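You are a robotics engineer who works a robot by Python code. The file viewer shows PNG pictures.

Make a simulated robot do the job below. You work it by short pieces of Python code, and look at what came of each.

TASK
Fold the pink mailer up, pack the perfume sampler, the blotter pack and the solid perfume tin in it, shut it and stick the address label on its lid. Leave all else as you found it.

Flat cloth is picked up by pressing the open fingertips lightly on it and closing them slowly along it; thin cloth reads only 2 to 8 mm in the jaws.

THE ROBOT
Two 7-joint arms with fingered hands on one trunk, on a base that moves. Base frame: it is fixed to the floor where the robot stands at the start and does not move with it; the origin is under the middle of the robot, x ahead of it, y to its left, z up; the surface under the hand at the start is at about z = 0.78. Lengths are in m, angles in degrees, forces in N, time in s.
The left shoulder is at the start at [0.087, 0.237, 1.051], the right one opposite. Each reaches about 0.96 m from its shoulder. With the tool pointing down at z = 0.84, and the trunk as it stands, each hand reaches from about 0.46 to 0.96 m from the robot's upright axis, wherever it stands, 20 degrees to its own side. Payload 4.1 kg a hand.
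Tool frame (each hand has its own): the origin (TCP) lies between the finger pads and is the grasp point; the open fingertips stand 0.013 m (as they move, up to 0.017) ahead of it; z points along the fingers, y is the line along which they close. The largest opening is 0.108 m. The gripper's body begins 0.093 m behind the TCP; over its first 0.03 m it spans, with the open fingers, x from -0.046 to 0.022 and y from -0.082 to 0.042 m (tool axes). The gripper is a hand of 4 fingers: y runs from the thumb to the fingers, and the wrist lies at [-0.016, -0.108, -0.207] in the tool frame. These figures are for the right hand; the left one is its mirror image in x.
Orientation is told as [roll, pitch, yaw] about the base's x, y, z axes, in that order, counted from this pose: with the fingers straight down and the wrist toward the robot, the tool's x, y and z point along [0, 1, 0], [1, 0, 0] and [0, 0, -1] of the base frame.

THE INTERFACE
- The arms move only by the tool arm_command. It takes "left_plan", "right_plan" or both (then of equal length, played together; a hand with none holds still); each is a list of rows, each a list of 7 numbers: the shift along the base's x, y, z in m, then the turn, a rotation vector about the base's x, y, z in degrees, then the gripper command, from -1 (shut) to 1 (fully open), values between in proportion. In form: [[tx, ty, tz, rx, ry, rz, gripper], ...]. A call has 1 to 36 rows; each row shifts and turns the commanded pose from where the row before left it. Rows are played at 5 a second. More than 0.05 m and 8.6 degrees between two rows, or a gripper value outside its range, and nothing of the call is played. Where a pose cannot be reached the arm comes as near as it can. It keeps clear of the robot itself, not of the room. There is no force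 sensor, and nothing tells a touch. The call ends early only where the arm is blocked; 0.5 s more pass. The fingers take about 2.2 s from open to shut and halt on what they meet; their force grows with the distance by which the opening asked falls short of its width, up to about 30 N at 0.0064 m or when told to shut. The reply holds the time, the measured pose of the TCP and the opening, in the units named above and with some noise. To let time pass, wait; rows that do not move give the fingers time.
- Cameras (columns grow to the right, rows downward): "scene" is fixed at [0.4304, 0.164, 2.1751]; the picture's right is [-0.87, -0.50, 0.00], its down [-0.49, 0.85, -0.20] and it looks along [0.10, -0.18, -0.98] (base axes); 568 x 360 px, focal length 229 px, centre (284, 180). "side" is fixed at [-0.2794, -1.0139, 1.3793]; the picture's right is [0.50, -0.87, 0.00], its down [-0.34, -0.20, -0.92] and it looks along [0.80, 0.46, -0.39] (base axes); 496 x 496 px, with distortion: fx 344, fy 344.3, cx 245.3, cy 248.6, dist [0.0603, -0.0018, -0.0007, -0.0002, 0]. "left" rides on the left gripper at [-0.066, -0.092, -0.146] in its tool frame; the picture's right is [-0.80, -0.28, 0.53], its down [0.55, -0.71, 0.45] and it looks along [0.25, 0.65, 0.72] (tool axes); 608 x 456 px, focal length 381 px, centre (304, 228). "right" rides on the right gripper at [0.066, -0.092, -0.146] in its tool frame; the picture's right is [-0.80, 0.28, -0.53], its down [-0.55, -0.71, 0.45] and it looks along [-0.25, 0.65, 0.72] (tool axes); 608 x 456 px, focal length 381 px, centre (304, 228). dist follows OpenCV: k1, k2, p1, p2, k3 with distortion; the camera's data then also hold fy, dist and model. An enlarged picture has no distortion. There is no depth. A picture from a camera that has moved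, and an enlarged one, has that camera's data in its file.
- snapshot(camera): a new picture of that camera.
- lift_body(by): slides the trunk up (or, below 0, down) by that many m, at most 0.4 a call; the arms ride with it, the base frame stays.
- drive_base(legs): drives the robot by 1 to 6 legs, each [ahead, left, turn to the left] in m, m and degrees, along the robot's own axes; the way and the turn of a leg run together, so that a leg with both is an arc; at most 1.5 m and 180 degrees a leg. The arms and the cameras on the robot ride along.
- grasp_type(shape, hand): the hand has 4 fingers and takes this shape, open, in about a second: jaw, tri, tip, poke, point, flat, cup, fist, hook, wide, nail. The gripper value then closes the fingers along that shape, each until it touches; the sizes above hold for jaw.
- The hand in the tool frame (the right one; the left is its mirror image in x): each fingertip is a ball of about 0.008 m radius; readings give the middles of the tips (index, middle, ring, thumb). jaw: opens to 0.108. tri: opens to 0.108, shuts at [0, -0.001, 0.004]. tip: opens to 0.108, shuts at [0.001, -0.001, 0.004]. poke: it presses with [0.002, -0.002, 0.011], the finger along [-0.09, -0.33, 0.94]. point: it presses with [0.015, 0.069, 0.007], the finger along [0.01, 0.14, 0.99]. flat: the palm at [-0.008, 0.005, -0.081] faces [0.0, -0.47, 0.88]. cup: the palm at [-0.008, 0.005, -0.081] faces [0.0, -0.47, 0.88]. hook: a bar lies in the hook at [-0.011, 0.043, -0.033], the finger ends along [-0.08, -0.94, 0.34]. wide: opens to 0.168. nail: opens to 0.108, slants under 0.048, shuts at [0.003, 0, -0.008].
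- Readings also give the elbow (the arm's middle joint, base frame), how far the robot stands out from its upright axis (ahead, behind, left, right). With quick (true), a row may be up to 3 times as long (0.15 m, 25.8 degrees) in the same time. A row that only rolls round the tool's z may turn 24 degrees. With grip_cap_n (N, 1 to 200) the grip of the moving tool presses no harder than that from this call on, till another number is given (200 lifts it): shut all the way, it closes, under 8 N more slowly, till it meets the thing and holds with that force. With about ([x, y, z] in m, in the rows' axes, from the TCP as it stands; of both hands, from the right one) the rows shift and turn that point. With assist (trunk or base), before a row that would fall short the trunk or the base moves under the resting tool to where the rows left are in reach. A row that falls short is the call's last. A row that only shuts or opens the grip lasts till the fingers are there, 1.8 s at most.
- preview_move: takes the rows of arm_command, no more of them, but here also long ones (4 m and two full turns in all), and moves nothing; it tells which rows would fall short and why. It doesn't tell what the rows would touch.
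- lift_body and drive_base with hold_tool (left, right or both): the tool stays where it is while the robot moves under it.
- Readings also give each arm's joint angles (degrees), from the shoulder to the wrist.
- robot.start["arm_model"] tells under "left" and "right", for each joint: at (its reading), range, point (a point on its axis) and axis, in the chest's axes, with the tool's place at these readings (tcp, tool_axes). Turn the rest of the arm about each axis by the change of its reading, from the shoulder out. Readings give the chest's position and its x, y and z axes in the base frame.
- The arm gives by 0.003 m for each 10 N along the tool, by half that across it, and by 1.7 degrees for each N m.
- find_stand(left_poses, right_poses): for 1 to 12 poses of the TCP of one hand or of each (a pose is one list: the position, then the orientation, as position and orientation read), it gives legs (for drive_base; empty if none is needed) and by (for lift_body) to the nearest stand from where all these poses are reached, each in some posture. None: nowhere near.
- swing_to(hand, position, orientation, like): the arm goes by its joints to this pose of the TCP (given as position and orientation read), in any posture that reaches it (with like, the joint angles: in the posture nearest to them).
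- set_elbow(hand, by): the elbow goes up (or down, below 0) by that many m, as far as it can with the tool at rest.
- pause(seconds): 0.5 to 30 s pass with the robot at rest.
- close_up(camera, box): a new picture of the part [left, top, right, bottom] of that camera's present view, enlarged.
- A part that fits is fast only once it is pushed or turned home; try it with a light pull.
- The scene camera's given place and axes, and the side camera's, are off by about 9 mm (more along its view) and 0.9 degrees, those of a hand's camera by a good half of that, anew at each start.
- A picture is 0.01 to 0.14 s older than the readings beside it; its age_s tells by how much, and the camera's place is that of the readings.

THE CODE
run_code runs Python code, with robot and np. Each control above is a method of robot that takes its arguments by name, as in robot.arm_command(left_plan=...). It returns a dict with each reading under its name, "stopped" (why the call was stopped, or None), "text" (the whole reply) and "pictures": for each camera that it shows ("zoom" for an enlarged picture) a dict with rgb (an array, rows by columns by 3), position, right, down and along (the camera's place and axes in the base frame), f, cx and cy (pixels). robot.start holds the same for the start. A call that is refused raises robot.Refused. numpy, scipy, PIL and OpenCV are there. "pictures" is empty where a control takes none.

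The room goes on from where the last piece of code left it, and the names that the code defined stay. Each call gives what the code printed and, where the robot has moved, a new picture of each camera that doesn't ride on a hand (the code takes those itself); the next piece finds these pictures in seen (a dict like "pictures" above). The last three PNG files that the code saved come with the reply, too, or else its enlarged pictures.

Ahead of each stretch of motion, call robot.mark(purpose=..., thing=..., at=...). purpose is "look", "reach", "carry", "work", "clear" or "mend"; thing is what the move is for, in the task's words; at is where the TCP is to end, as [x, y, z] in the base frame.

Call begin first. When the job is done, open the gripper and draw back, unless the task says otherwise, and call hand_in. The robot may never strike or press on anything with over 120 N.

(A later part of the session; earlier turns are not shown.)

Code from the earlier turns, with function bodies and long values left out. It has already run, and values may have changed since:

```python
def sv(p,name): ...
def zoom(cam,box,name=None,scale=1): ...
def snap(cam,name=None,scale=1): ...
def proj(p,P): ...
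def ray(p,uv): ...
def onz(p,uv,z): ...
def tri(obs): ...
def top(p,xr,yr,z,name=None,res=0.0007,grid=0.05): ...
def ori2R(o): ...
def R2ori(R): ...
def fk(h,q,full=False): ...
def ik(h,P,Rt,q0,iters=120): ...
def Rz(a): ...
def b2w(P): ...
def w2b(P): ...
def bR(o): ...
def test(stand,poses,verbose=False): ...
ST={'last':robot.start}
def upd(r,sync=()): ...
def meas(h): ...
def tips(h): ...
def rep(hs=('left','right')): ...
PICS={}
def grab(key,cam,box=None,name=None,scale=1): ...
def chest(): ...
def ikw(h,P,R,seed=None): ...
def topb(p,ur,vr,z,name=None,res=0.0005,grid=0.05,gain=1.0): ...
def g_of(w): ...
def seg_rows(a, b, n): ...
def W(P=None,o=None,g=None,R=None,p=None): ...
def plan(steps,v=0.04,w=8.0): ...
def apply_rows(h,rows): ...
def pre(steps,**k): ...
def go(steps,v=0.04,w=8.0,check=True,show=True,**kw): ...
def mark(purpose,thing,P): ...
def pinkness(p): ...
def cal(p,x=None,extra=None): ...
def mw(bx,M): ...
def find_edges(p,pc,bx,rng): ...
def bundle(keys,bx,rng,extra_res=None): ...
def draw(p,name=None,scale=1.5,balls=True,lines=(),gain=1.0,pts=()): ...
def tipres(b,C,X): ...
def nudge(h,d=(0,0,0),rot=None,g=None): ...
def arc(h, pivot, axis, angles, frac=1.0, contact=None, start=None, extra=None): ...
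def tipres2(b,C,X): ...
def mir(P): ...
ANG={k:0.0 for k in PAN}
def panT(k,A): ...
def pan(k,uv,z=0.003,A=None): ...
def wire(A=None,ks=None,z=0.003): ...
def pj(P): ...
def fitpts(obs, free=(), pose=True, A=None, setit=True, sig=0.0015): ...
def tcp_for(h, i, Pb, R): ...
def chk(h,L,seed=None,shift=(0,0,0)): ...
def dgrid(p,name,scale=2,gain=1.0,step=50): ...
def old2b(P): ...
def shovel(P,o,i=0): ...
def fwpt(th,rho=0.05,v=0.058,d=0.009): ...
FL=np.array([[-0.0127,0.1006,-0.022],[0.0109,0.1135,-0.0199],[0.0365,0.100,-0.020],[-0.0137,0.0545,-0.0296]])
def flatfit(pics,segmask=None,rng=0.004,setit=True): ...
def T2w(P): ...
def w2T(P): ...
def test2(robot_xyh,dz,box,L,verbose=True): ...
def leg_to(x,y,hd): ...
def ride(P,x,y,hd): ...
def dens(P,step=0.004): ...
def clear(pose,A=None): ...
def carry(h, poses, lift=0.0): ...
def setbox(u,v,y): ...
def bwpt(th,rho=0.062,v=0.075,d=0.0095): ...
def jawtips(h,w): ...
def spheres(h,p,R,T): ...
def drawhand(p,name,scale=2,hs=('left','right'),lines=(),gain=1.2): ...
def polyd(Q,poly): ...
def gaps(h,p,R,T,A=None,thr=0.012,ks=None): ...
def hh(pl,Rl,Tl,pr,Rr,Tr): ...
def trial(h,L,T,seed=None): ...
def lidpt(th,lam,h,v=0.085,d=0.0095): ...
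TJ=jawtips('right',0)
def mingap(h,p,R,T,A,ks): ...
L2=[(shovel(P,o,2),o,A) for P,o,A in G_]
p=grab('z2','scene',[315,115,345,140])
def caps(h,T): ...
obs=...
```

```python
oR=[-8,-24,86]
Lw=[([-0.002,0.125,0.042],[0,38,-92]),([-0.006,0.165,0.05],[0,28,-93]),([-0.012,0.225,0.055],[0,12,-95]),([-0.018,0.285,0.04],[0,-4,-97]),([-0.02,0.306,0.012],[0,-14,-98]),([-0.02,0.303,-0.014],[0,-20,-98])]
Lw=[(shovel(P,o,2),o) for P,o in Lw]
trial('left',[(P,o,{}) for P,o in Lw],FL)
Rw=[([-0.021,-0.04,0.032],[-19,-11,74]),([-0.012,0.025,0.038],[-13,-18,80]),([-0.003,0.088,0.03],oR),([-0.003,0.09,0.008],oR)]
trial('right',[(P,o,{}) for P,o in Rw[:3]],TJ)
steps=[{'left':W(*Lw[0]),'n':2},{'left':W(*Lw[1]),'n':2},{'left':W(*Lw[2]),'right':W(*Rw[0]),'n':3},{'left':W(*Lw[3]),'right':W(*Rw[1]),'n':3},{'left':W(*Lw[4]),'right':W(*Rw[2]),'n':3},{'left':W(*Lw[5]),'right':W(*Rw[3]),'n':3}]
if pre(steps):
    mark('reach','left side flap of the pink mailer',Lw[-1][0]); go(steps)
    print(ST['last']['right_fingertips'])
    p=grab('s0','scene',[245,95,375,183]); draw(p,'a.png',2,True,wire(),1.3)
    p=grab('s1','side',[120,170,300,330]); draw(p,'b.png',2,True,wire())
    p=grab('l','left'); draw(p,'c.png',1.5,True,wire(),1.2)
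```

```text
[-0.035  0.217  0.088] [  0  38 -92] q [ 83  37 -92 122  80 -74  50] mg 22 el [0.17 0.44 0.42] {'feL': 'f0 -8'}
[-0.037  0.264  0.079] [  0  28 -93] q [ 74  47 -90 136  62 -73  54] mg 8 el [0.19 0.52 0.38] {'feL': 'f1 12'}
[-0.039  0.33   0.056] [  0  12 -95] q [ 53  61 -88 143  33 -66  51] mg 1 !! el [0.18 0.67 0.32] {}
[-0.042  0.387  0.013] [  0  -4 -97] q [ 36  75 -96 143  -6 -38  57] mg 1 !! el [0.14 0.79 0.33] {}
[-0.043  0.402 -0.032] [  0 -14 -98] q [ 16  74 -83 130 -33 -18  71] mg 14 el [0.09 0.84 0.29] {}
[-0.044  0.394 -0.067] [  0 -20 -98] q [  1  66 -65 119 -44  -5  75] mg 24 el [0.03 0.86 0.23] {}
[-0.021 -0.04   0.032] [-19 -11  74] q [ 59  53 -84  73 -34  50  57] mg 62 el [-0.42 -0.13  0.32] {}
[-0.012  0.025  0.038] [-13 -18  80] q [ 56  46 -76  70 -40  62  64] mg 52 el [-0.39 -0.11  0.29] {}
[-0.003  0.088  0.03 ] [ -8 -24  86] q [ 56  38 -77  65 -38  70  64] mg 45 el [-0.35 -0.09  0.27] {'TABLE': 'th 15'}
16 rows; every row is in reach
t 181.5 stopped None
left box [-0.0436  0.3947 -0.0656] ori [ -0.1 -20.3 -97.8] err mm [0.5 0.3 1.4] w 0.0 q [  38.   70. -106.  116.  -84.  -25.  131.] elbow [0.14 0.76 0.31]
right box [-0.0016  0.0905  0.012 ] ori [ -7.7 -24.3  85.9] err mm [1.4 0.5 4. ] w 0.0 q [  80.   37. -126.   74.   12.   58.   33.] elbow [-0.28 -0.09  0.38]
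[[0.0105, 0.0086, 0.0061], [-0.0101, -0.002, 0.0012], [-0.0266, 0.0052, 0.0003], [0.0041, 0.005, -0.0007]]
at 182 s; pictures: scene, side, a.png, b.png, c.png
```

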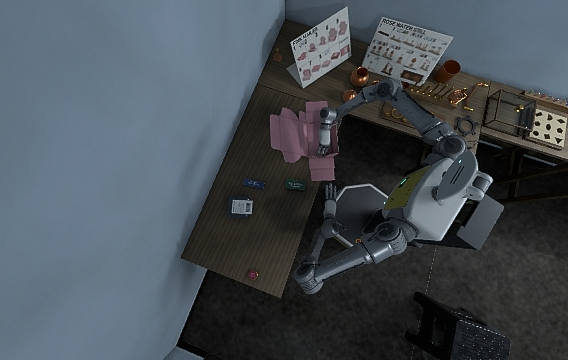

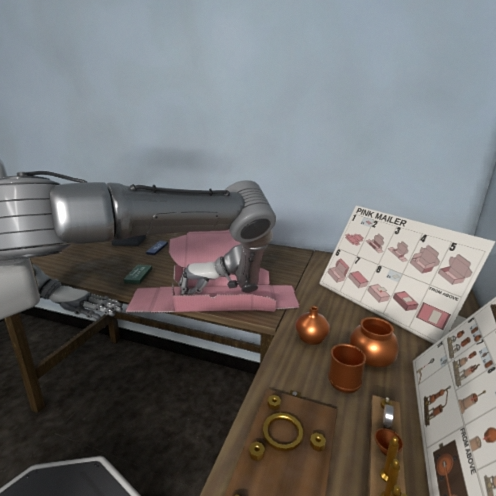

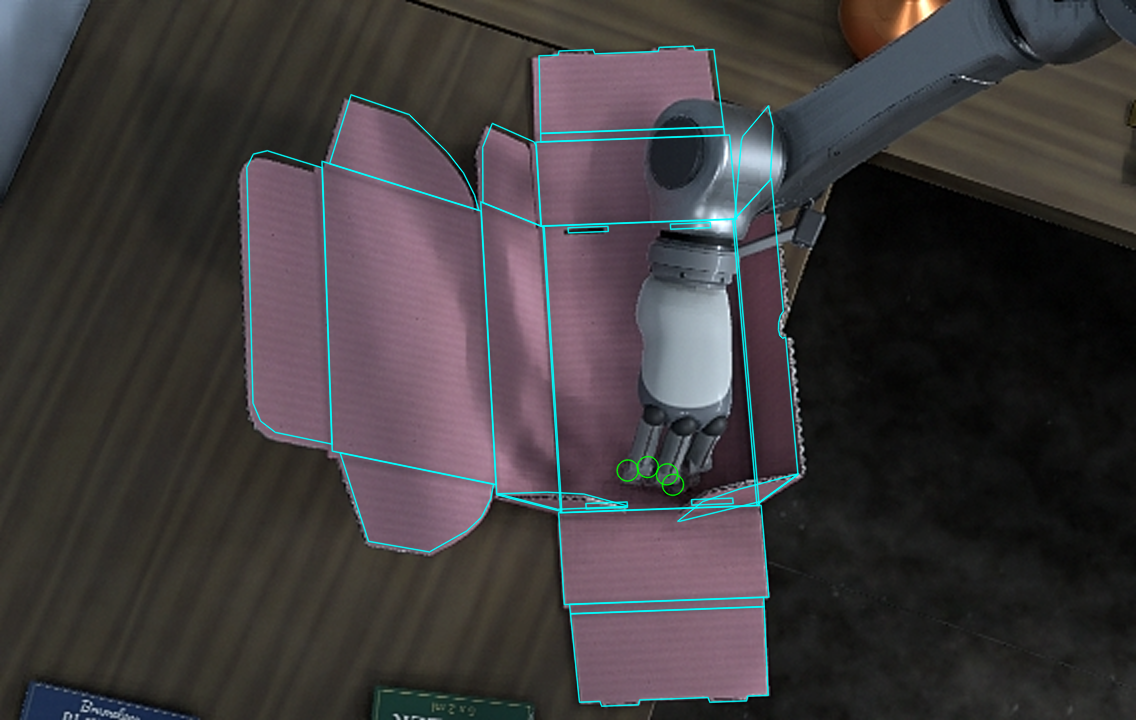

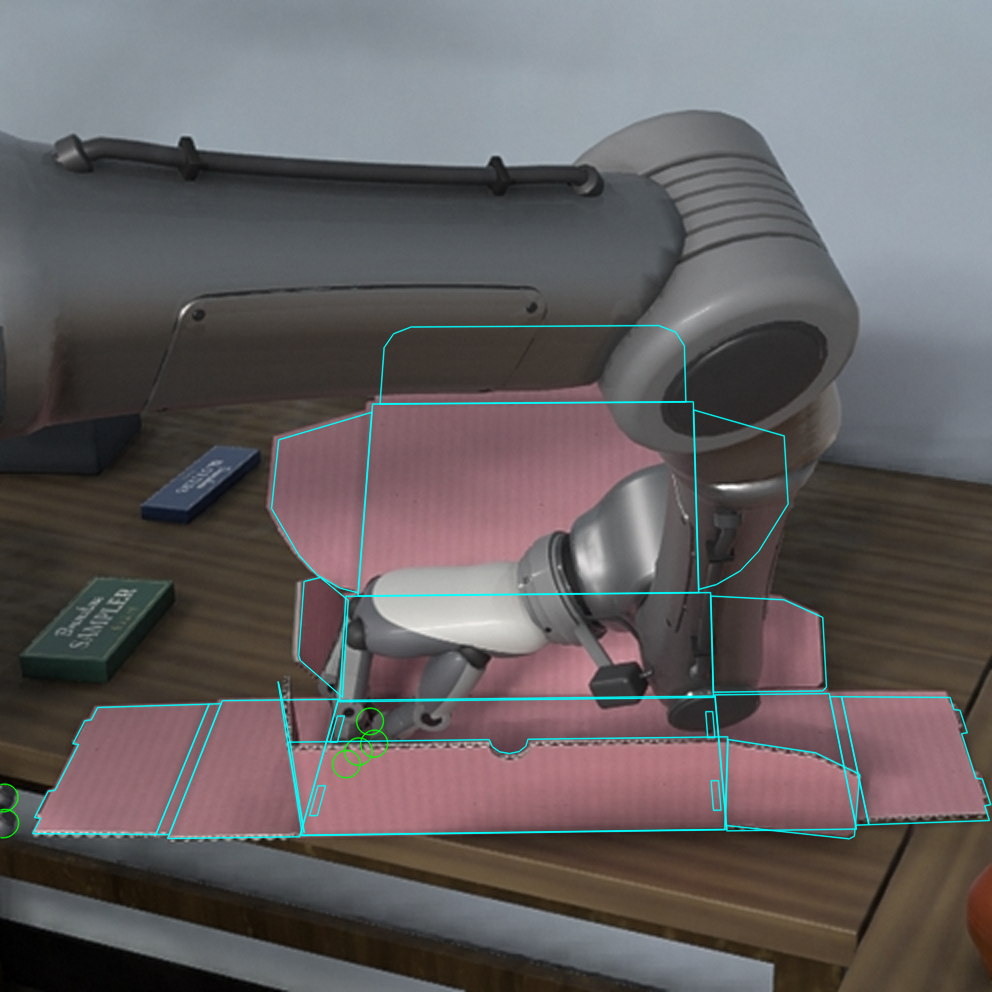

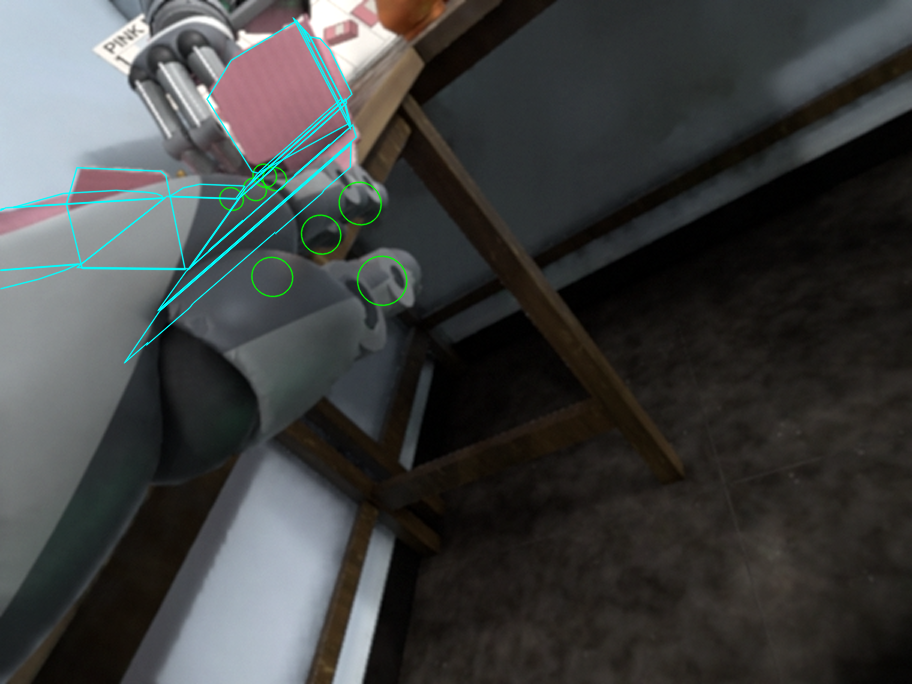

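```python
def flp(al,s=0.128,u=-0.04,d=0.0095,sg=1):
    a=np.radians(al); return [u,sg*(0.12+s*np.cos(a)+d*np.sin(a)),0.0015+s*np.sin(a)-d*np.cos(a)]
def rlp(ph,r=0.058,u=-0.02,d=0.0095,sg=1):
    a=np.radians(ph); return [u,sg*(0.12-r*np.sin(a)+d*np.cos(a)),0.0745+r*np.cos(a)+d*np.sin(a)]
Lw=[([-0.046,0.262,-0.017],[0,-20,-98],{}),([-0.046,0.24,-0.016],[0,-20,-98],{})]+[(flp(a,0.124,u),[0,p_,y],{'sideL':a}) for a,u,p_,y in[(10,-0.045,-20,-98),(24,-0.042,-18,-98),(40,-0.036,-14,-97),(57,-0.03,-9,-96),(74,-0.024,-4,-95)]]+[(flp(90,0.13,-0.02),[0,0,-94],{'sideL':90})]
Lw=[(shovel(P,o,1),o,A) for P,o,A in Lw]
trial('left',Lw,FL)
steps=[{'left':W(*Lw[0][:2]),'right':nudge('right',(0,0,-0.005)),'n':2},{'left':W(*Lw[1][:2]),'n':2}]+[{'left':W(P,o),'v':0.018} for P,o,A in Lw[2:]]
if pre(steps):
    mark('work','left side wall of the pink mailer',Lw[-1][0]); go(steps)
    ANG.update(sideL=90,feL=90,beL=90)
    p=grab('s0','scene',[245,95,375,183]); draw(p,'a.png',2,True,wire(),1.3)
    p=grab('s1','side',[120,170,300,330]); draw(p,'b.png',2,True,wire())
    p=grab('r','right'); draw(p,'c.png',1.5,True,wire(),1.2)
```

```text
[-0.043  0.362 -0.075] [  0 -20 -98] q [ 11  64 -74 116 -53  -9  88] mg 28 el [0.07 0.82 0.23] {'inL': 'f1 6'}
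[-0.043  0.34  -0.074] [  0 -20 -98] q [ 14  62 -76 117 -40 -12  76] mg 27 el [0.07 0.81 0.22] {'inL': 'f1 -1'}
[-0.042  0.344 -0.044] [  0 -20 -98] q [ 16  65 -78 123 -35 -15  73] mg 21 el [0.08 0.81 0.24] {'inL': 'f1 -2'}
[-0.039  0.339 -0.011] [  0 -18 -98] q [ 25  69 -85 129 -29 -21  72] mg 14 el [0.11 0.79 0.27] {'inL': 'f1 0'}
[-0.034  0.327  0.027] [  0 -14 -97] q [ 37  70 -93 137 -16 -30  68] mg 7 el [0.15 0.76 0.31] {'inL': 'f1 0'}
[-0.029  0.305  0.063] [  0  -9 -96] q [ 49  69 -96 143   0 -40  64] mg 1 el [0.17 0.72 0.34] {'inL': 'f1 1'}
[-0.025  0.276  0.09 ] [  0  -4 -95] q [ 58  65 -94 143  16 -48  61] mg 1 !! el [0.19 0.67 0.36] {'inL': 'f1 1'}
[-0.023  0.243  0.112] [  0   0 -94] q [ 61  59 -86 143  31 -57  56] mg 1 !! el [0.19 0.63 0.35] {'inL': 'f1 1'}
20 rows; every row is in reach
t 186.8 stopped None
left box [-0.0232  0.2445  0.1113] ori [ -0.1  -0.4 -93.9] err mm [-0.3  1.  -0.3] w 0.0 q [  96.   56. -129.  139.    4.  -37.   97.] elbow [0.19 0.55 0.52]
right box [-0.0004  0.0917  0.0128] ori [ -8.  -24.8  86. ] err mm [2.6 1.7 9.8] w 0.0 q [  80.   36. -126.   73.   12.   58.   33.] elbow [-0.28 -0.09  0.38]
at 189 s; pictures: scene, side, a.png, b.png, c.png
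```

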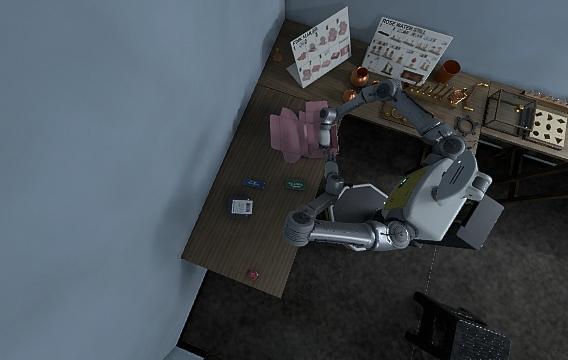

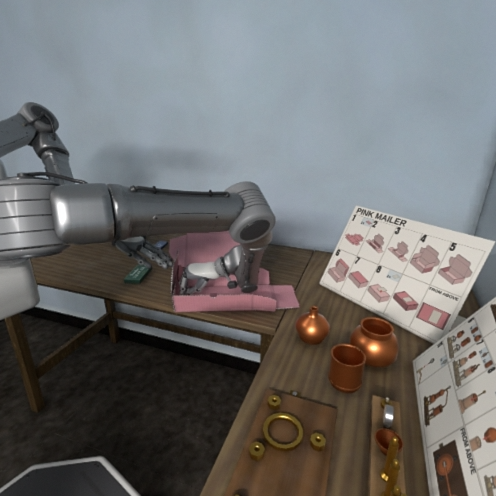

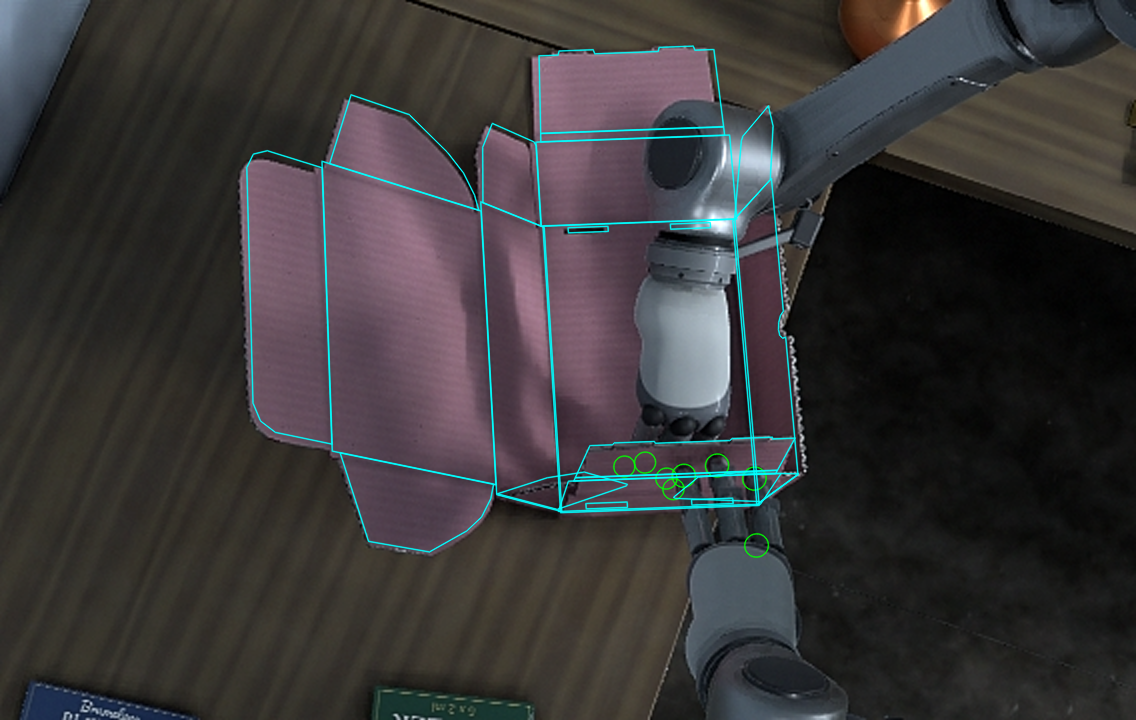

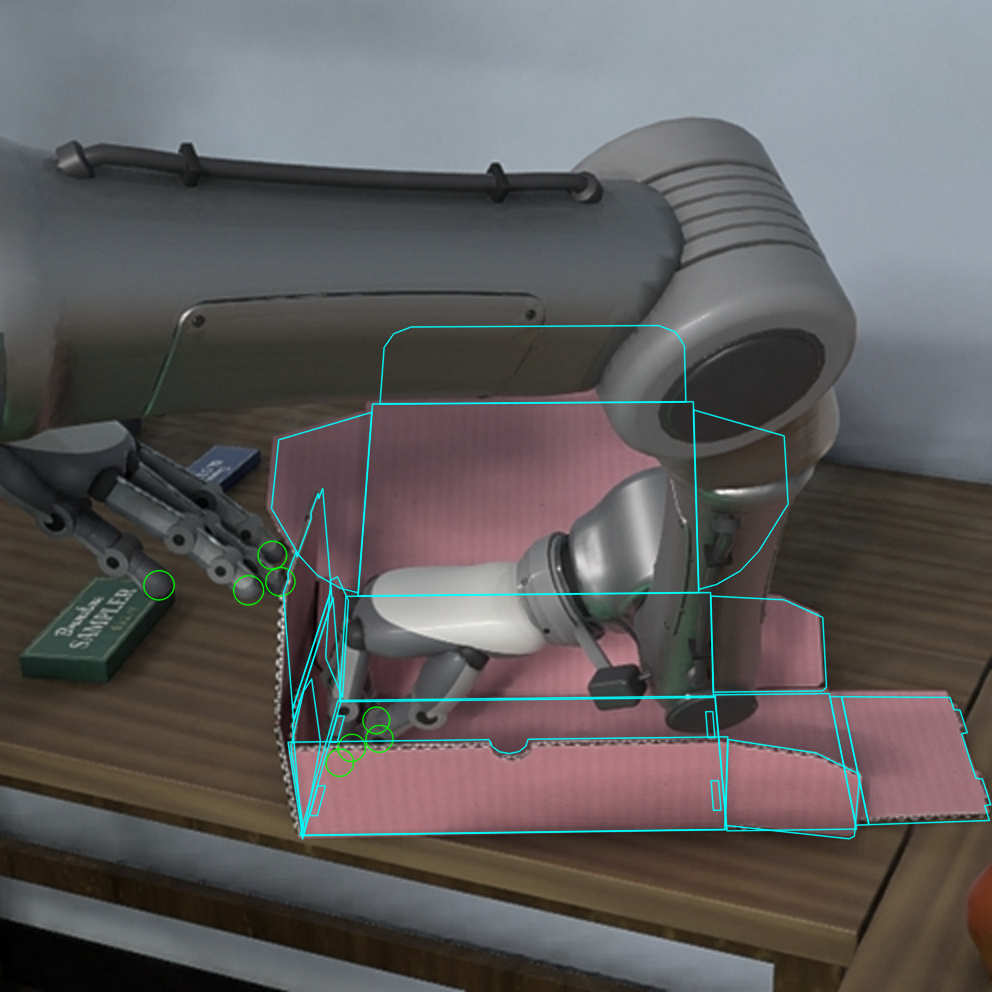

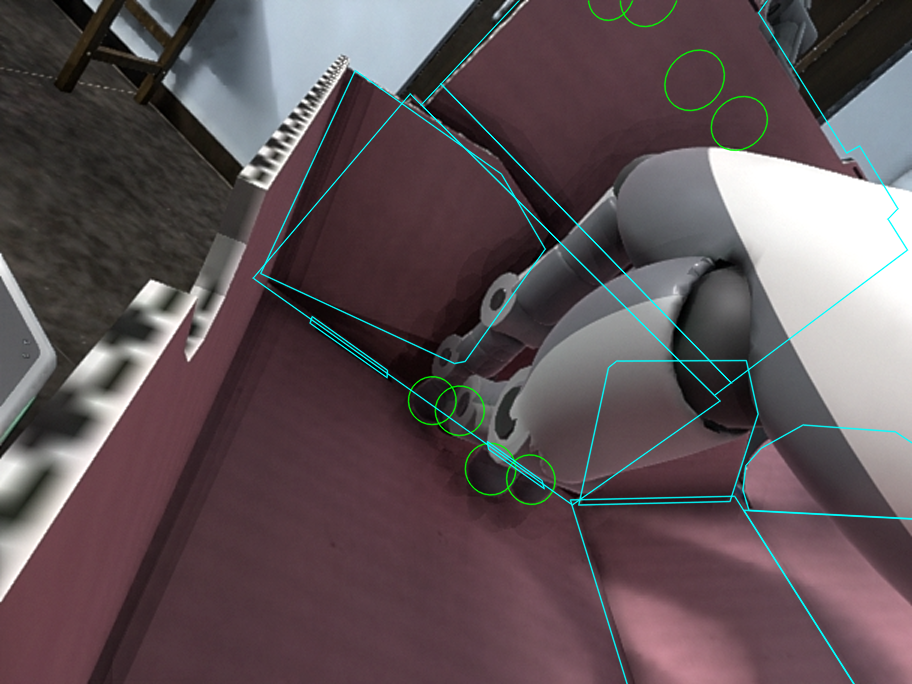

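```python
p=grab('z1','side',[160,240,215,315]); draw(p,'a.png',2,True,wire(ks=['sideL','spineL','inL']))
Lw=[(rlp(ph,0.06,-0.016),[0,p_,-93],{'spineL':ph}) for ph,p_ in[(15,3),(30,7),(44,12)]]
Lw=[(shovel(P,o,1),o,A) for P,o,A in Lw]
trial('left',Lw,FL); pr,Rr=meas('right'); print(hh(b2w(Lw[-1][0]),bR(Lw[-1][1]),FL,pr,Rr,TJ),gaps('right',pr,Rr,TJ,Lw[-1][2]))
mark('work','left inner side panel of the pink mailer',Lw[-1][0])
go([{'left':W(P,o),'v':0.009} for P,o,A in Lw]); rep(('right',))
ANG.update(spineL=44)
p=grab('z2','side',[160,240,235,315]); draw(p,'b.png',2,True,wire(ks=['sideL','spineL','inL']))
p=grab('r','right'); draw(p,'c.png',1.5,False,wire(ks=['sideL','spineL','inL']),1.5)
```

```text
[-0.021  0.228  0.121] [  0   3 -93] q [ 70  57 -90 142  36 -57  60] mg 2 el [0.2  0.6  0.39] {'inL': 'f1 1'}
[-0.021  0.214  0.125] [  0   7 -93] q [ 67  53 -82 139  46 -64  54] mg 4 el [0.2  0.57 0.36] {'inL': 'f1 1'}
[-0.021  0.201  0.128] [  0  12 -93] q [ 71  49 -81 135  54 -67  53] mg 8 el [0.2  0.54 0.38] {'inL': 'f1 0'}
f1-palm 3 {'floor': 'th -5', 'front': 'cam 11', 'feL': 'f0 -1', 'beL': 'f2 4', 'sideL': 'f1 -5', 'spineL': 'f1 4', 'inL': 'f0 -2', 'TABLE': 'th -2'}
t 193.8 stopped None
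left box [-0.021   0.2019  0.1328] ori [  0.3  10.  -92.5] err mm [-0.1  1.2  4.4] w 0.0 q [ 113.   44. -134.  133.   27.  -28.   96.] elbow [0.14 0.46 0.6 ]
t 193.8 stopped None
right box [-0.0001  0.0898  0.0112] ori [ -7.9 -26.1  85.8] err mm [ 2.9 -0.2  8.2] w 0.0 q [  79.   36. -126.   72.   13.   60.   33.] elbow [-0.28 -0.09  0.37]
at 195 s; pictures: scene, side, a.png, b.png, c.png
```

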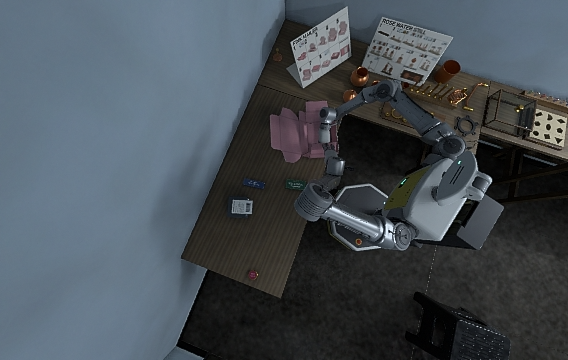

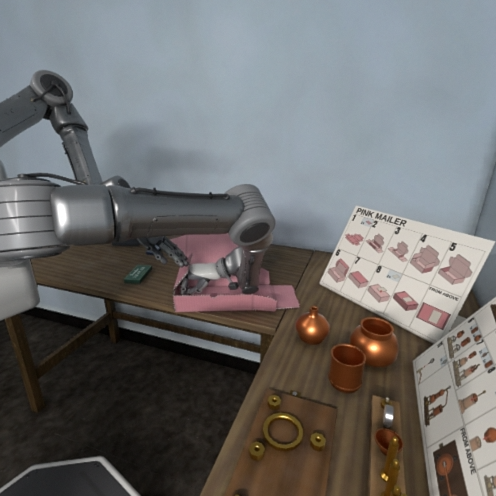

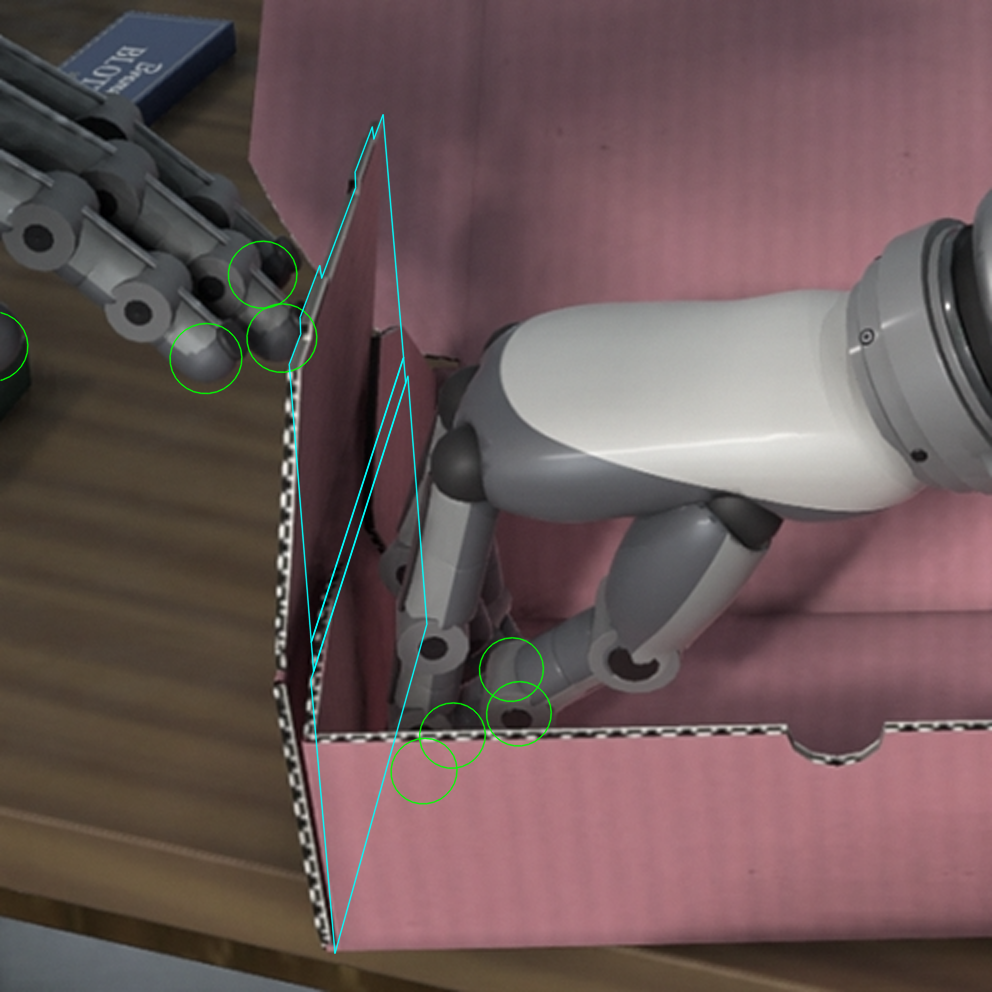

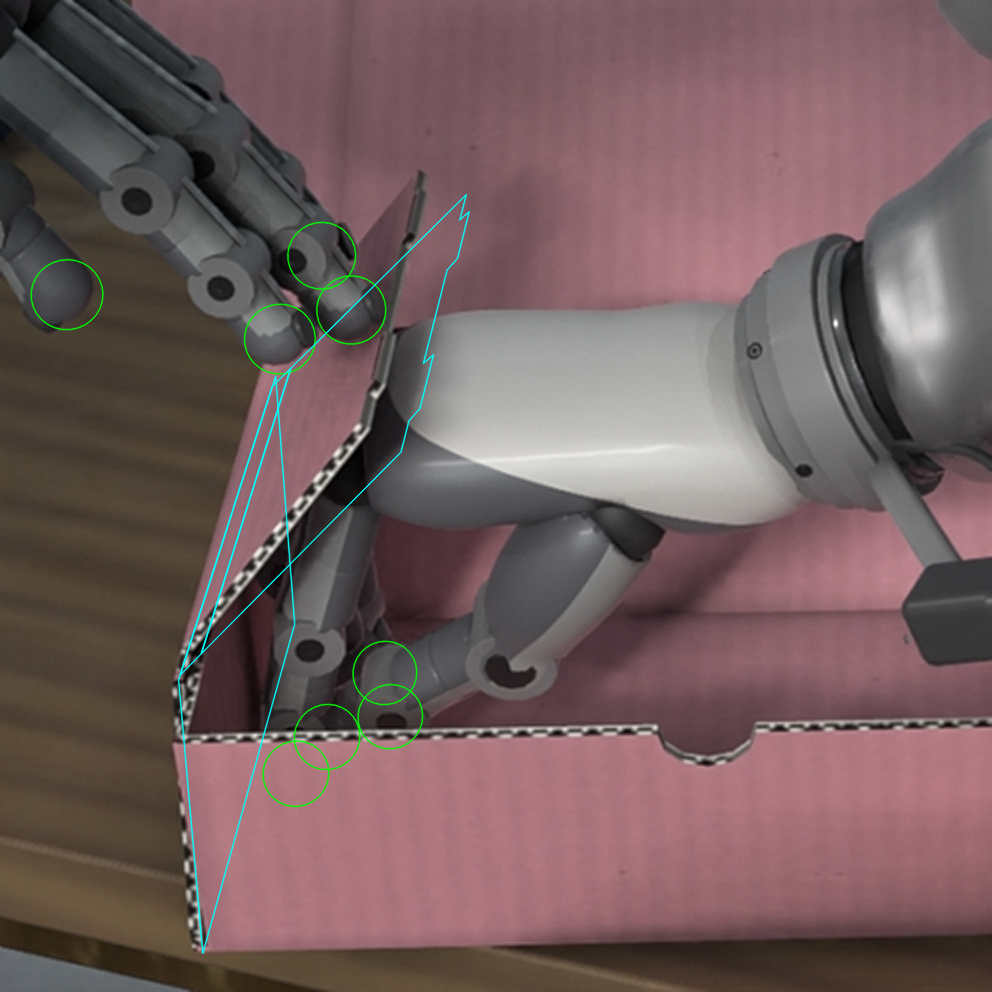

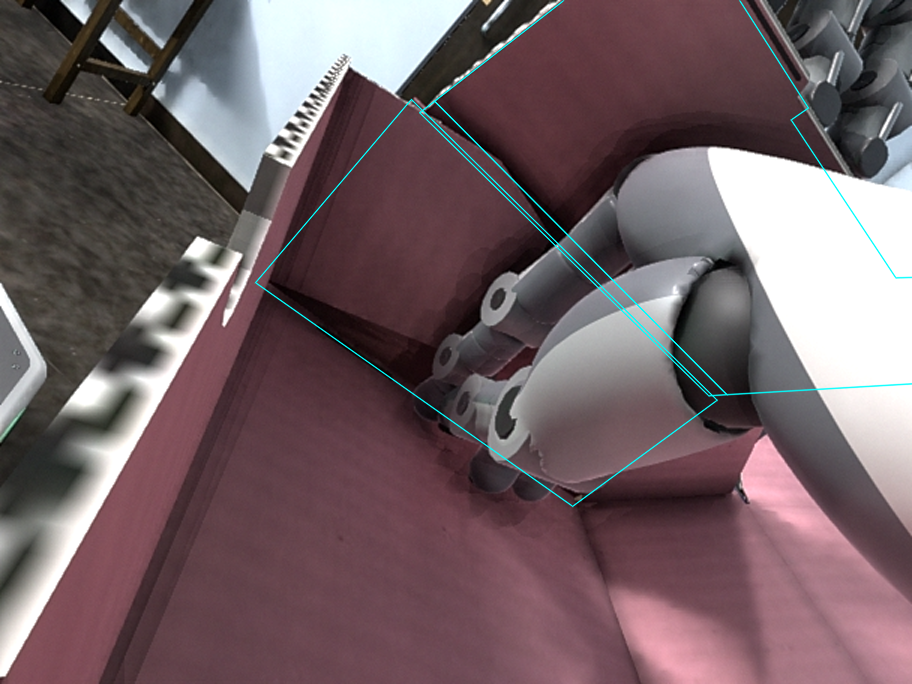

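```python
ANG.update(sideL=48,spineL=18,feL=80,beL=78,front=76,back=42,lid=-6)
def jawpose(h,F,o,w,i=1):
    # TCP so that finger i's tip is at F with opening w
    return np.array(F)-ori2R(o)@jawtips(h,w)[i]
def tuckE(th,lam=-6,v=0.04): return np.array(lidpt(th,lam,0.2156,v,0))
RP=[(tuckE(42)+[0.03,0,0.03],[0,0,-3],0.09,42),(tuckE(42)+[0.024,0,-0.022],[0,2,-3],0.085,42),(tuckE(52)+[0.009,0,-0.028],[0,5,-2],0.075,52),(tuckE(63)+[0.007,0,-0.032],[0,8,-1],0.06,63),(np.array(lidpt(74,-6,0.178,0.04)),[0,10,0],0.04,74),(np.array(lidpt(82,-5,0.176,0.04)),[0,10,0],0.02,82),(np.array(lidpt(86,-5,0.175,0.04)),[0,9,0],0.003,86)]
q=None
for F,o,w,th in RP:
    trial('right',[(jawpose('right',F,o,w),o,{'back':th})],jawtips('right',w),seed=[60,30,-60,40,-20,-40,0])
print(np.linalg.norm(fk('right',[0,0,0,2,0,0,0],True)[2][5]-fk('right',[0,0,0,2,0,0,0],True)[2][1]))
def rollF(ph,r=0.052,sg=1,u=-0.002):
    a=np.radians(ph); H=np.array([0.12-0.008*np.sin(a/2),0.0745+0.008*np.cos(a/2)]); p=H+r*np.array([-np.sin(a),np.cos(a)])+0.0095*np.array([np.cos(a),np.sin(a)]); return np.array([u,sg*p[0],p[1]])
def rollpose(h,ph,zt,r=0.052,tv=0.1305,u=-0.002):
    sg=1 if h=='left' else -1; F=rollF(ph,r,sg,u); dv=tv-sg*F[1]; dz=F[2]-zt; w=np.hypot(dv,dz)-0.016; o=[0,-np.degrees(np.arctan2(dz,dv)),-90*sg]
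    return jawpose(h,F,o,w),o,w
o=[0,-45,-90]
for F,A in[([-0.002,0.235,0.112],{}),([-0.002,0.16,0.127],{'sideL':68,'spineL':22}),([-0.002,0.105,0.128],{'sideL':90,'spineL':14,'inL':14})]:
    trial('left',[(jawpose('left',F,o,0.071),o,{'back':86,'feL':90,'beL':90,**A})],jawtips('left',0.071))
for ph,zt in[(70,0.046),(90,0.042),(115,0.04),(140,0.037),(160,0.032),(180,0.024)]:
    P,o,w=rollpose('left',ph,zt); print(round(w,3),end=' '); trial('left',[(P,o,{'back':86,'feL':90,'beL':90,'sideL':90,'spineL':ph/2,'inL':ph/2})],jawtips('left',w))
```

```text
[0.282 0.053 0.211] [ 0  0 -3] q [ 80  12 -56  58  57 -64  23] mg 34 el [-0.17  0.03  0.36] {}
[0.279 0.053 0.16 ] [ 0  2 -3] q [ 77   9 -58  55  56 -62  21] mg 32 el [-0.16  0.04  0.34] {}
[0.235 0.052 0.193] [ 0  5 -2] q [ 77  18 -60  70  61 -69  27] mg 40 el [-0.19 -0.    0.36] {'tuck': 'f2 7'}
[0.197 0.051 0.224] [ 0  8 -1] q [ 81  25 -64  79  68 -71  31] mg 43 el [-0.21 -0.03  0.4 ] {'tuck': 'f0 10'}
[0.145 0.05  0.241] [ 0 10  0] q [ 84  34 -68  91  74 -71  36] mg 44 el [-0.25 -0.07  0.43] {'tuck': 'f2 -1'}
[0.118 0.05  0.249] [ 0 10  0] q [ 84  38 -70  98  75 -71  39] mg 44 el [-0.27 -0.08  0.44] {'tuck': 'f2 -3'}
[0.11 0.05 0.25] [0 9 0] q [ 83  40 -69 101  74 -70  40] mg 43 el [-0.28 -0.09  0.44] {'tuck': 'f2 -3'}
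0.7169983976691318
[-0.012  0.269  0.084] [  0 -45 -90] q [ 19  65 -64 122 -88 -18 135] mg 22 el [0.1  0.8  0.24] {}
[-0.012  0.194  0.099] [  0 -45 -90] q [ 20  52 -62 120 -51 -17  93] mg 23 el [0.08 0.74 0.18] {'inL': 'f1 4'}
[-0.012  0.139  0.1  ] [  0 -45 -90] q [ 27  46 -66 116 -44 -20  89] mg 28 el [0.1  0.68 0.17] {'inL': 'f1 1'}
0.071 [-0.012  0.103  0.08 ] [  0. -45. -90.] q [ 27  39 -64 108 -45 -17  88] mg 35 el [0.08 0.65 0.14] {'feL': 'th 5', 'beL': 'th 10', 'sideL': 'th 3', 'inL': 'f0 0'}
0.067 [-0.012  0.099  0.069] [  0. -35. -90.] q [ 39  43 -77 113 -24 -29  79] mg 30 el [0.13 0.62 0.2 ] {'feL': 'th 4', 'beL': 'th 10', 'sideL': 'th 2', 'inL': 'f0 -0'}
0.057 [-0.012  0.098  0.056] [  0. -20. -90.] q [ 50  42 -83 117   2 -41  67] mg 26 el [0.15 0.57 0.24] {'feL': 'th 3', 'beL': 'th 11', 'sideL': 'th 2', 'inL': 'f0 -0'}
0.043 [-0.012  0.102  0.044] [  0.  -6. -90.] q [ 58  40 -84 118  24 -51  58] mg 26 el [0.16 0.53 0.27] {'feL': 'th 3', 'beL': 'th 11', 'sideL': 'th 2', 'inL': 'f0 -0'}
0.029 [-0.012  0.108  0.035] [  0.   2. -90.] q [ 62  38 -85 116  35 -56  54] mg 27 el [0.16 0.51 0.29] {'feL': 'th 3', 'beL': 'th 12', 'sideL': 'th 2', 'inL': 'f0 -0'}
0.012 [-0.012  0.116  0.027] [  0.   3. -90.] q [ 61  38 -85 117  35 -56  53] mg 27 el [0.16 0.51 0.29] {'floor': 'f1 11', 'feL': 'th 3', 'beL': 'f2 7', 'sideL': 'th 2', 'inL': 'f0 -0', 'TABLE': 'f1 14'}
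at 195 s; pictures: none, as the robot has not moved
```

```python
Lw=[(shovel([-0.016,0.125,0.133],[0,4,-93],1),[0,4,-93]),(shovel([-0.014,0.175,0.13],[0,-8,-92],1),[0,-8,-92]),(shovel([-0.01,0.22,0.135],[0,-22,-91],1),[0,-22,-91]),([-0.012,0.30,0.095],[0,-36,-90]),([-0.012,0.285,0.088],[0,-45,-90])]
trial('left',[(P,o,{}) for P,o in Lw],FL)
Rw=[([-0.002,0.087,0.035],[-8,-24,86],-1),([0.0,0.072,0.10],[-5,-17,70],-0.8),([0.09,0.055,0.175],[0,-7,36],0.0),([0.21,0.052,0.22],[0,-2,6],0.6),(jawpose('right',*RP[0][:3]),RP[0][1],g_of(0.09))]
trial('right',[(P,o,{}) for P,o,g in Rw],jawtips('right',0.03))
steps=[{'left':W(*Lw[0]),'n':2},{'left':W(*Lw[1]),'n':3},{'left':W(*Lw[2]),'n':3},{'left':W(*Lw[3]),'right':W(*Rw[0]),'n':3},{'left':W(*Lw[4]),'right':W(*Rw[1]),'n':3},{'right':W(*Rw[2])},{'right':W(*Rw[3])},{'right':W(*Rw[4]),'n':3}]
if pre(steps):
    mark('reach','lid of the pink mailer, to hold the back wall upright',Rw[-1][0]); go(steps)
    upd(robot.grasp_type(shape='jaw',hand='left')); rep()
    p=grab('s0','scene',[245,95,375,183]); draw(p,'a.png',2,True,wire(),1.3)
    p=grab('s1','side',[120,170,300,330]); draw(p,'b.png',2,True,wire())
    p=grab('r','right'); draw(p,'c.png',1.5,True,wire(),1.2); p=grab('l','left')
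```

```text
[-0.021  0.24   0.121] [  0   4 -93] q [ 70  58 -91 143  38 -57  60] mg 1 el [0.2  0.6  0.39] {}
[-0.021  0.285  0.094] [  0  -8 -92] q [ 56  68 -96 143   7 -46  67] mg 1 !! el [0.18 0.7  0.36] {'inL': 'f0 -1'}
[-0.019  0.318  0.074] [  0 -22 -91] q [ 34  74 -87 139 -28 -30  82] mg 5 el [0.14 0.79 0.32] {}
[-0.012  0.3    0.095] [  0 -36 -90] q [ 12  68 -62 132 -46 -17  91] mg 11 el [0.08 0.83 0.25] {}
[-0.012  0.285  0.088] [  0 -45 -90] q [ -4  53 -42 125 -52  -2  86] mg 18 el [-0.01  0.84  0.16] {}
[-0.002  0.087  0.035] [ -8 -24  86] q [ 60  39 -84  66 -31  67  61] mg 47 el [-0.35 -0.09  0.29] {'feL': 'f0 9', 'TABLE': 'th 15'}
[0.    0.072 0.1  ] [ -5 -17  70] q [ 62  48 -77  81 -42  54  86] mg 60 el [-0.38 -0.12  0.33] {}
[0.09  0.055 0.175] [ 0 -7 36] q [  88   47 -102   83  -39   29  125] mg 45 el [-0.32 -0.11  0.47] {}
[0.21  0.052 0.22 ] [ 0 -2  6] q [ 115   24 -139   73    8   14  133] mg 7 el [-0.2   0.03  0.59] {}
[0.282 0.053 0.211] [ 0  0 -3] q [ 104   14 -126   39  -30   34  169] mg 3 el [-0.15  0.05  0.5 ] {}
26 rows; every row is in reach
t 203.8 stopped None
left box [-0.011   0.2862  0.0892] ori [ -0.1 -45.3 -89.7] err mm [1.  1.2 1.2] w 0.0 q [  45.   71. -100.  124.  -85.  -40.  140.] elbow [0.16 0.75 0.33]
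right box [0.2831 0.052  0.2118] ori [ 0.3  0.  -3.2] err mm [ 0.8 -0.8  1.3] w 0.0757 q [ 113.   11. -148.   50.    7.   25.  152.] elbow [-0.15  0.08  0.54]
t 204.9 stopped None
left box [-0.0104  0.2864  0.0889] ori [ -0.1 -45.3 -89.7] err mm [1.6 1.4 0.9] w 0.105 q [  45.   71. -100.  124.  -86.  -40.  140.] elbow [0.16 0.75 0.33]
right box [0.2832 0.0534 0.2115] ori [ 0.3 -0.1 -3.1] err mm [1.  0.6 1. ] w 0.0894 q [ 113.   11. -148.   50.    7.   25.  152.] elbow [-0.15  0.08  0.54]
at 205 s; pictures: scene, side, a.png, b.png, c.png
```

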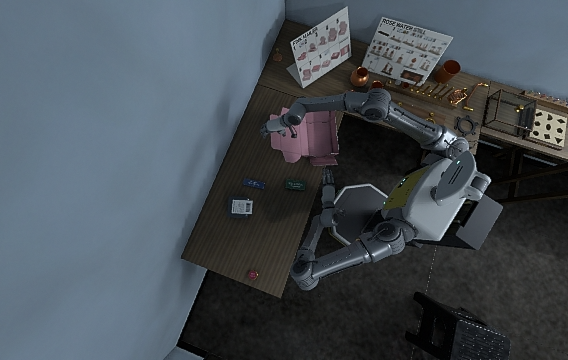

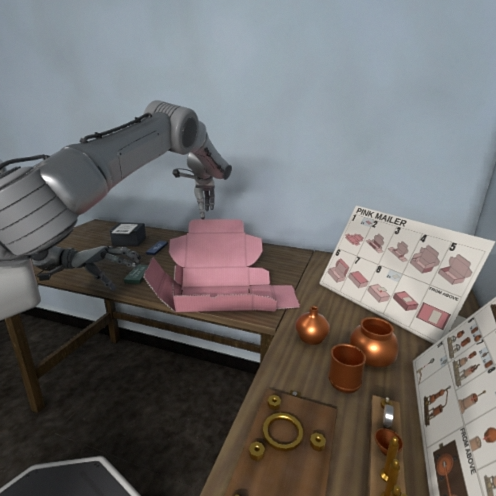

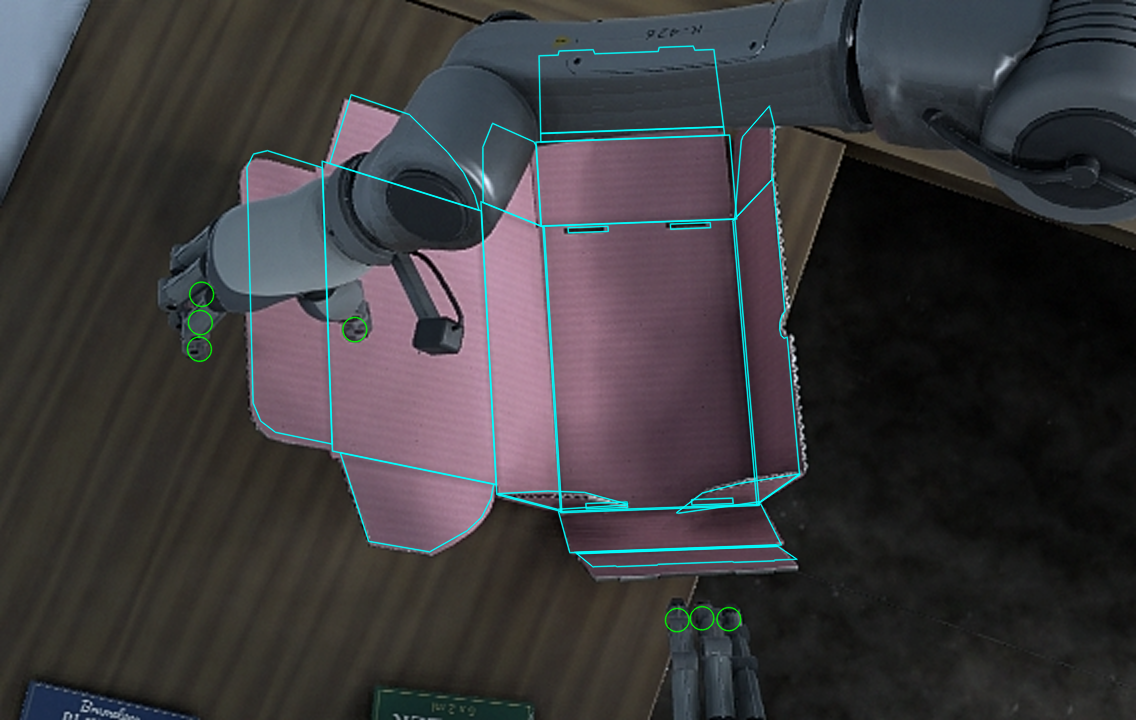

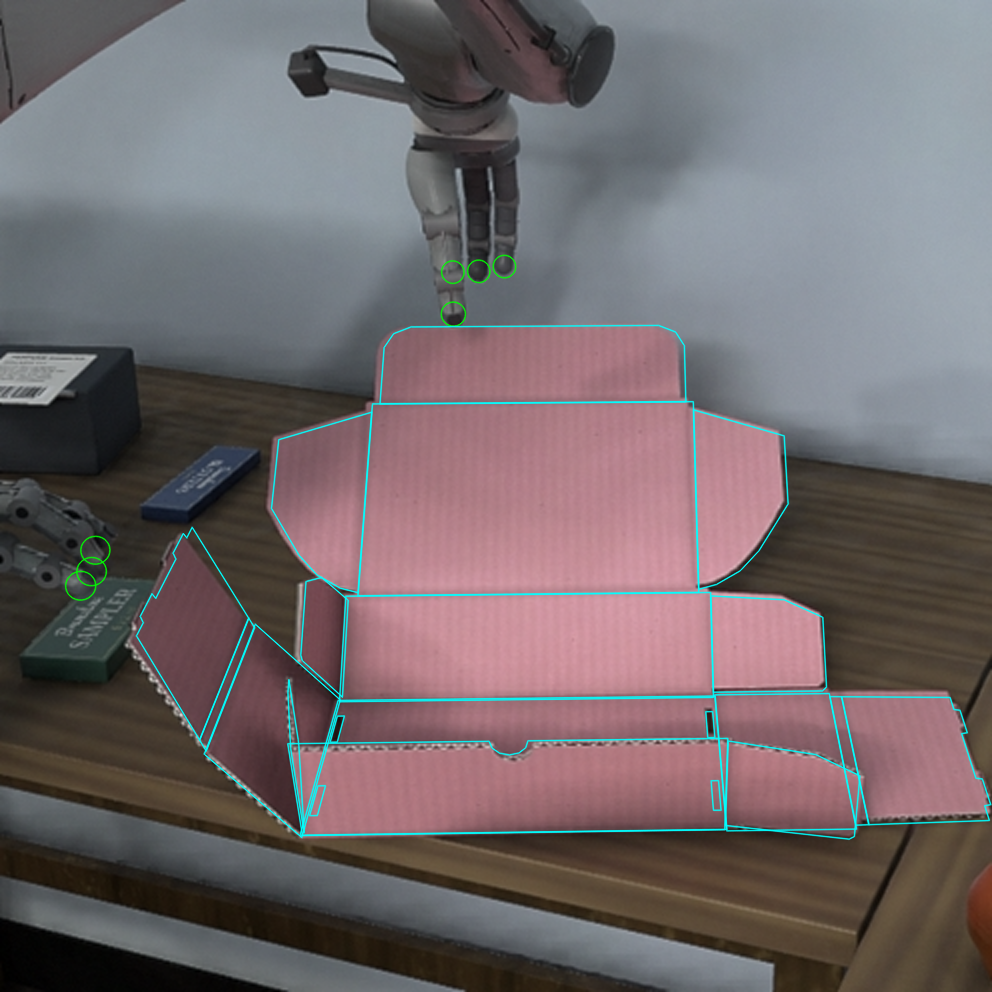

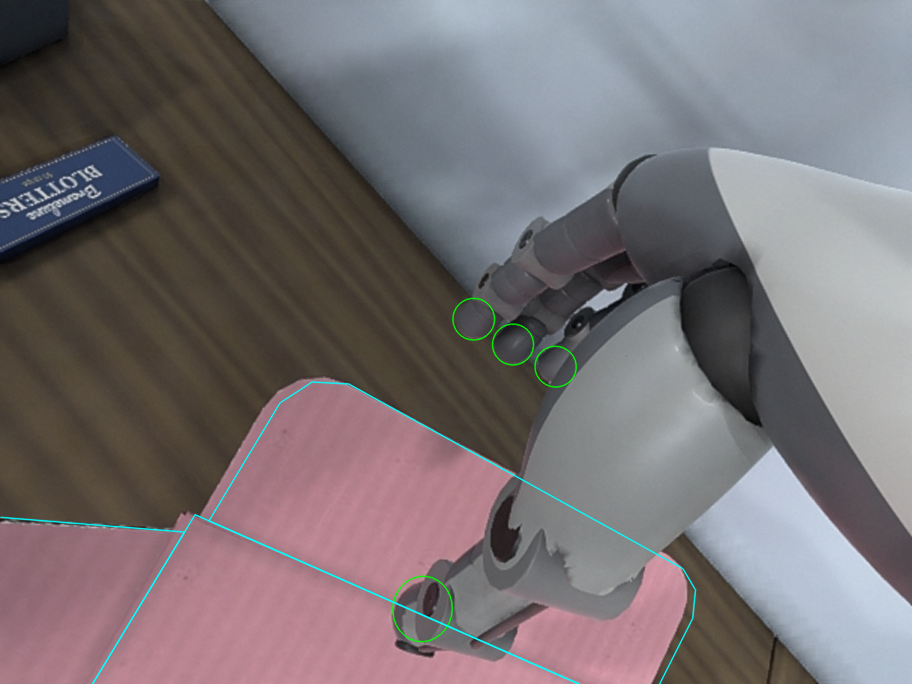

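```python
obs=[('s1','inL',(-0.0716,0.2703),0.003,(131,643),2),('s1','sideL',(-0.0785,0.1935),0.003,(205,754),2),('s1','inR',(-0.0716,-0.2703),0.003,(987,819),2),('s1','dustL',(0.2705,0.1732),0.003,(274,436),2),('s1','dustR',(0.2705,-0.1732),0.003,(780,434),2),('s1','front',(-0.1488,0.0105),0.0,(489,746),2),('s1','beR',(0.131,-0.1918),0.003,(820,616),2),('s1','lid',(0.2993,0.1112),0.003,(367,403),2),('s1','floor',(-0.0766,0.12),0.0,(300,838),2),
('s0','dustR',(0.2705,-0.1732),0.003,(346,99),2),('s0','dustL',(0.2705,0.1732),0.003,(367,545),2),('s0','inL',(-0.0716,0.2703),0.003,(798,567),2),('s0','floor',(0.041,-0.1155),0.003,(584,230),2),('s0','floor',(-0.041,-0.1155),0.003,(686,227),2),('s0','front',(-0.1488,0.119),0.0015,(804,471),2)]
fitpts(obs,free=('back','lid','front','sideL','spineL'))
steps=[{'right':W(jawpose('right',F,o,w),o,g_of(w)),'v':0.022} for F,o,w,th in RP[1:-1]]
F,o,w,th=RP[-1]; Pp=np.array(lidpt(86,-5,0.175,0.05,0.0))+[0,0,0.004]
steps+=[{'right':W(Pp,o,g_of(0.008)),'n':2},{'right':W(g=-1),'n':2}]
print(Pp)
if pre(steps):
    mark('work','lid and back wall of the pink mailer',Pp); go(steps,grip_cap_n=20)
    ANG.update(back=86,lid=-5,beL=86)
    p=grab('s0','scene',[245,95,375,183]); draw(p,'a.png',2,True,wire(),1.3)
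    p=grab('s1','side',[120,170,300,330]); draw(p,'b.png',2,True,wire())
    p=grab('l','left'); draw(p,'c.png',1.5,True,wire(),1.2)
```

```text
shift mm (u,v) [2.  0.4] yaw 0.62 {'back': np.float64(39.3), 'lid': np.float64(-1.6), 'front': np.float64(74.0), 'sideL': np.float64(47.5), 'spineL': np.float64(14.9)} res mm [-1.3 -1.5 -0.3  0.4  0.9 -1.8  0.4  2.3 -0.2 -0.3  0.6  0.4 -0.4 -0.1  0.6 -0.3  0.9  0.4  0.  -0.6  1.2  0.1 -0.8 -0.5  0.1  0.6  0.3 -0.8 -0.4  2.4]
[0.109  0.05   0.2504]
18 rows; every row is in reach
t 210.3 stopped None
right box [0.1104 0.0503 0.2516] ori [-0.1  9.2  0. ] err mm [1.4 0.3 1.2] w 0.006 q [ 126.   32. -142.   86.  -19.   22.  163.] elbow [-0.25  0.03  0.66]
at 210 s; pictures: scene, side, a.png, b.png, c.png
```

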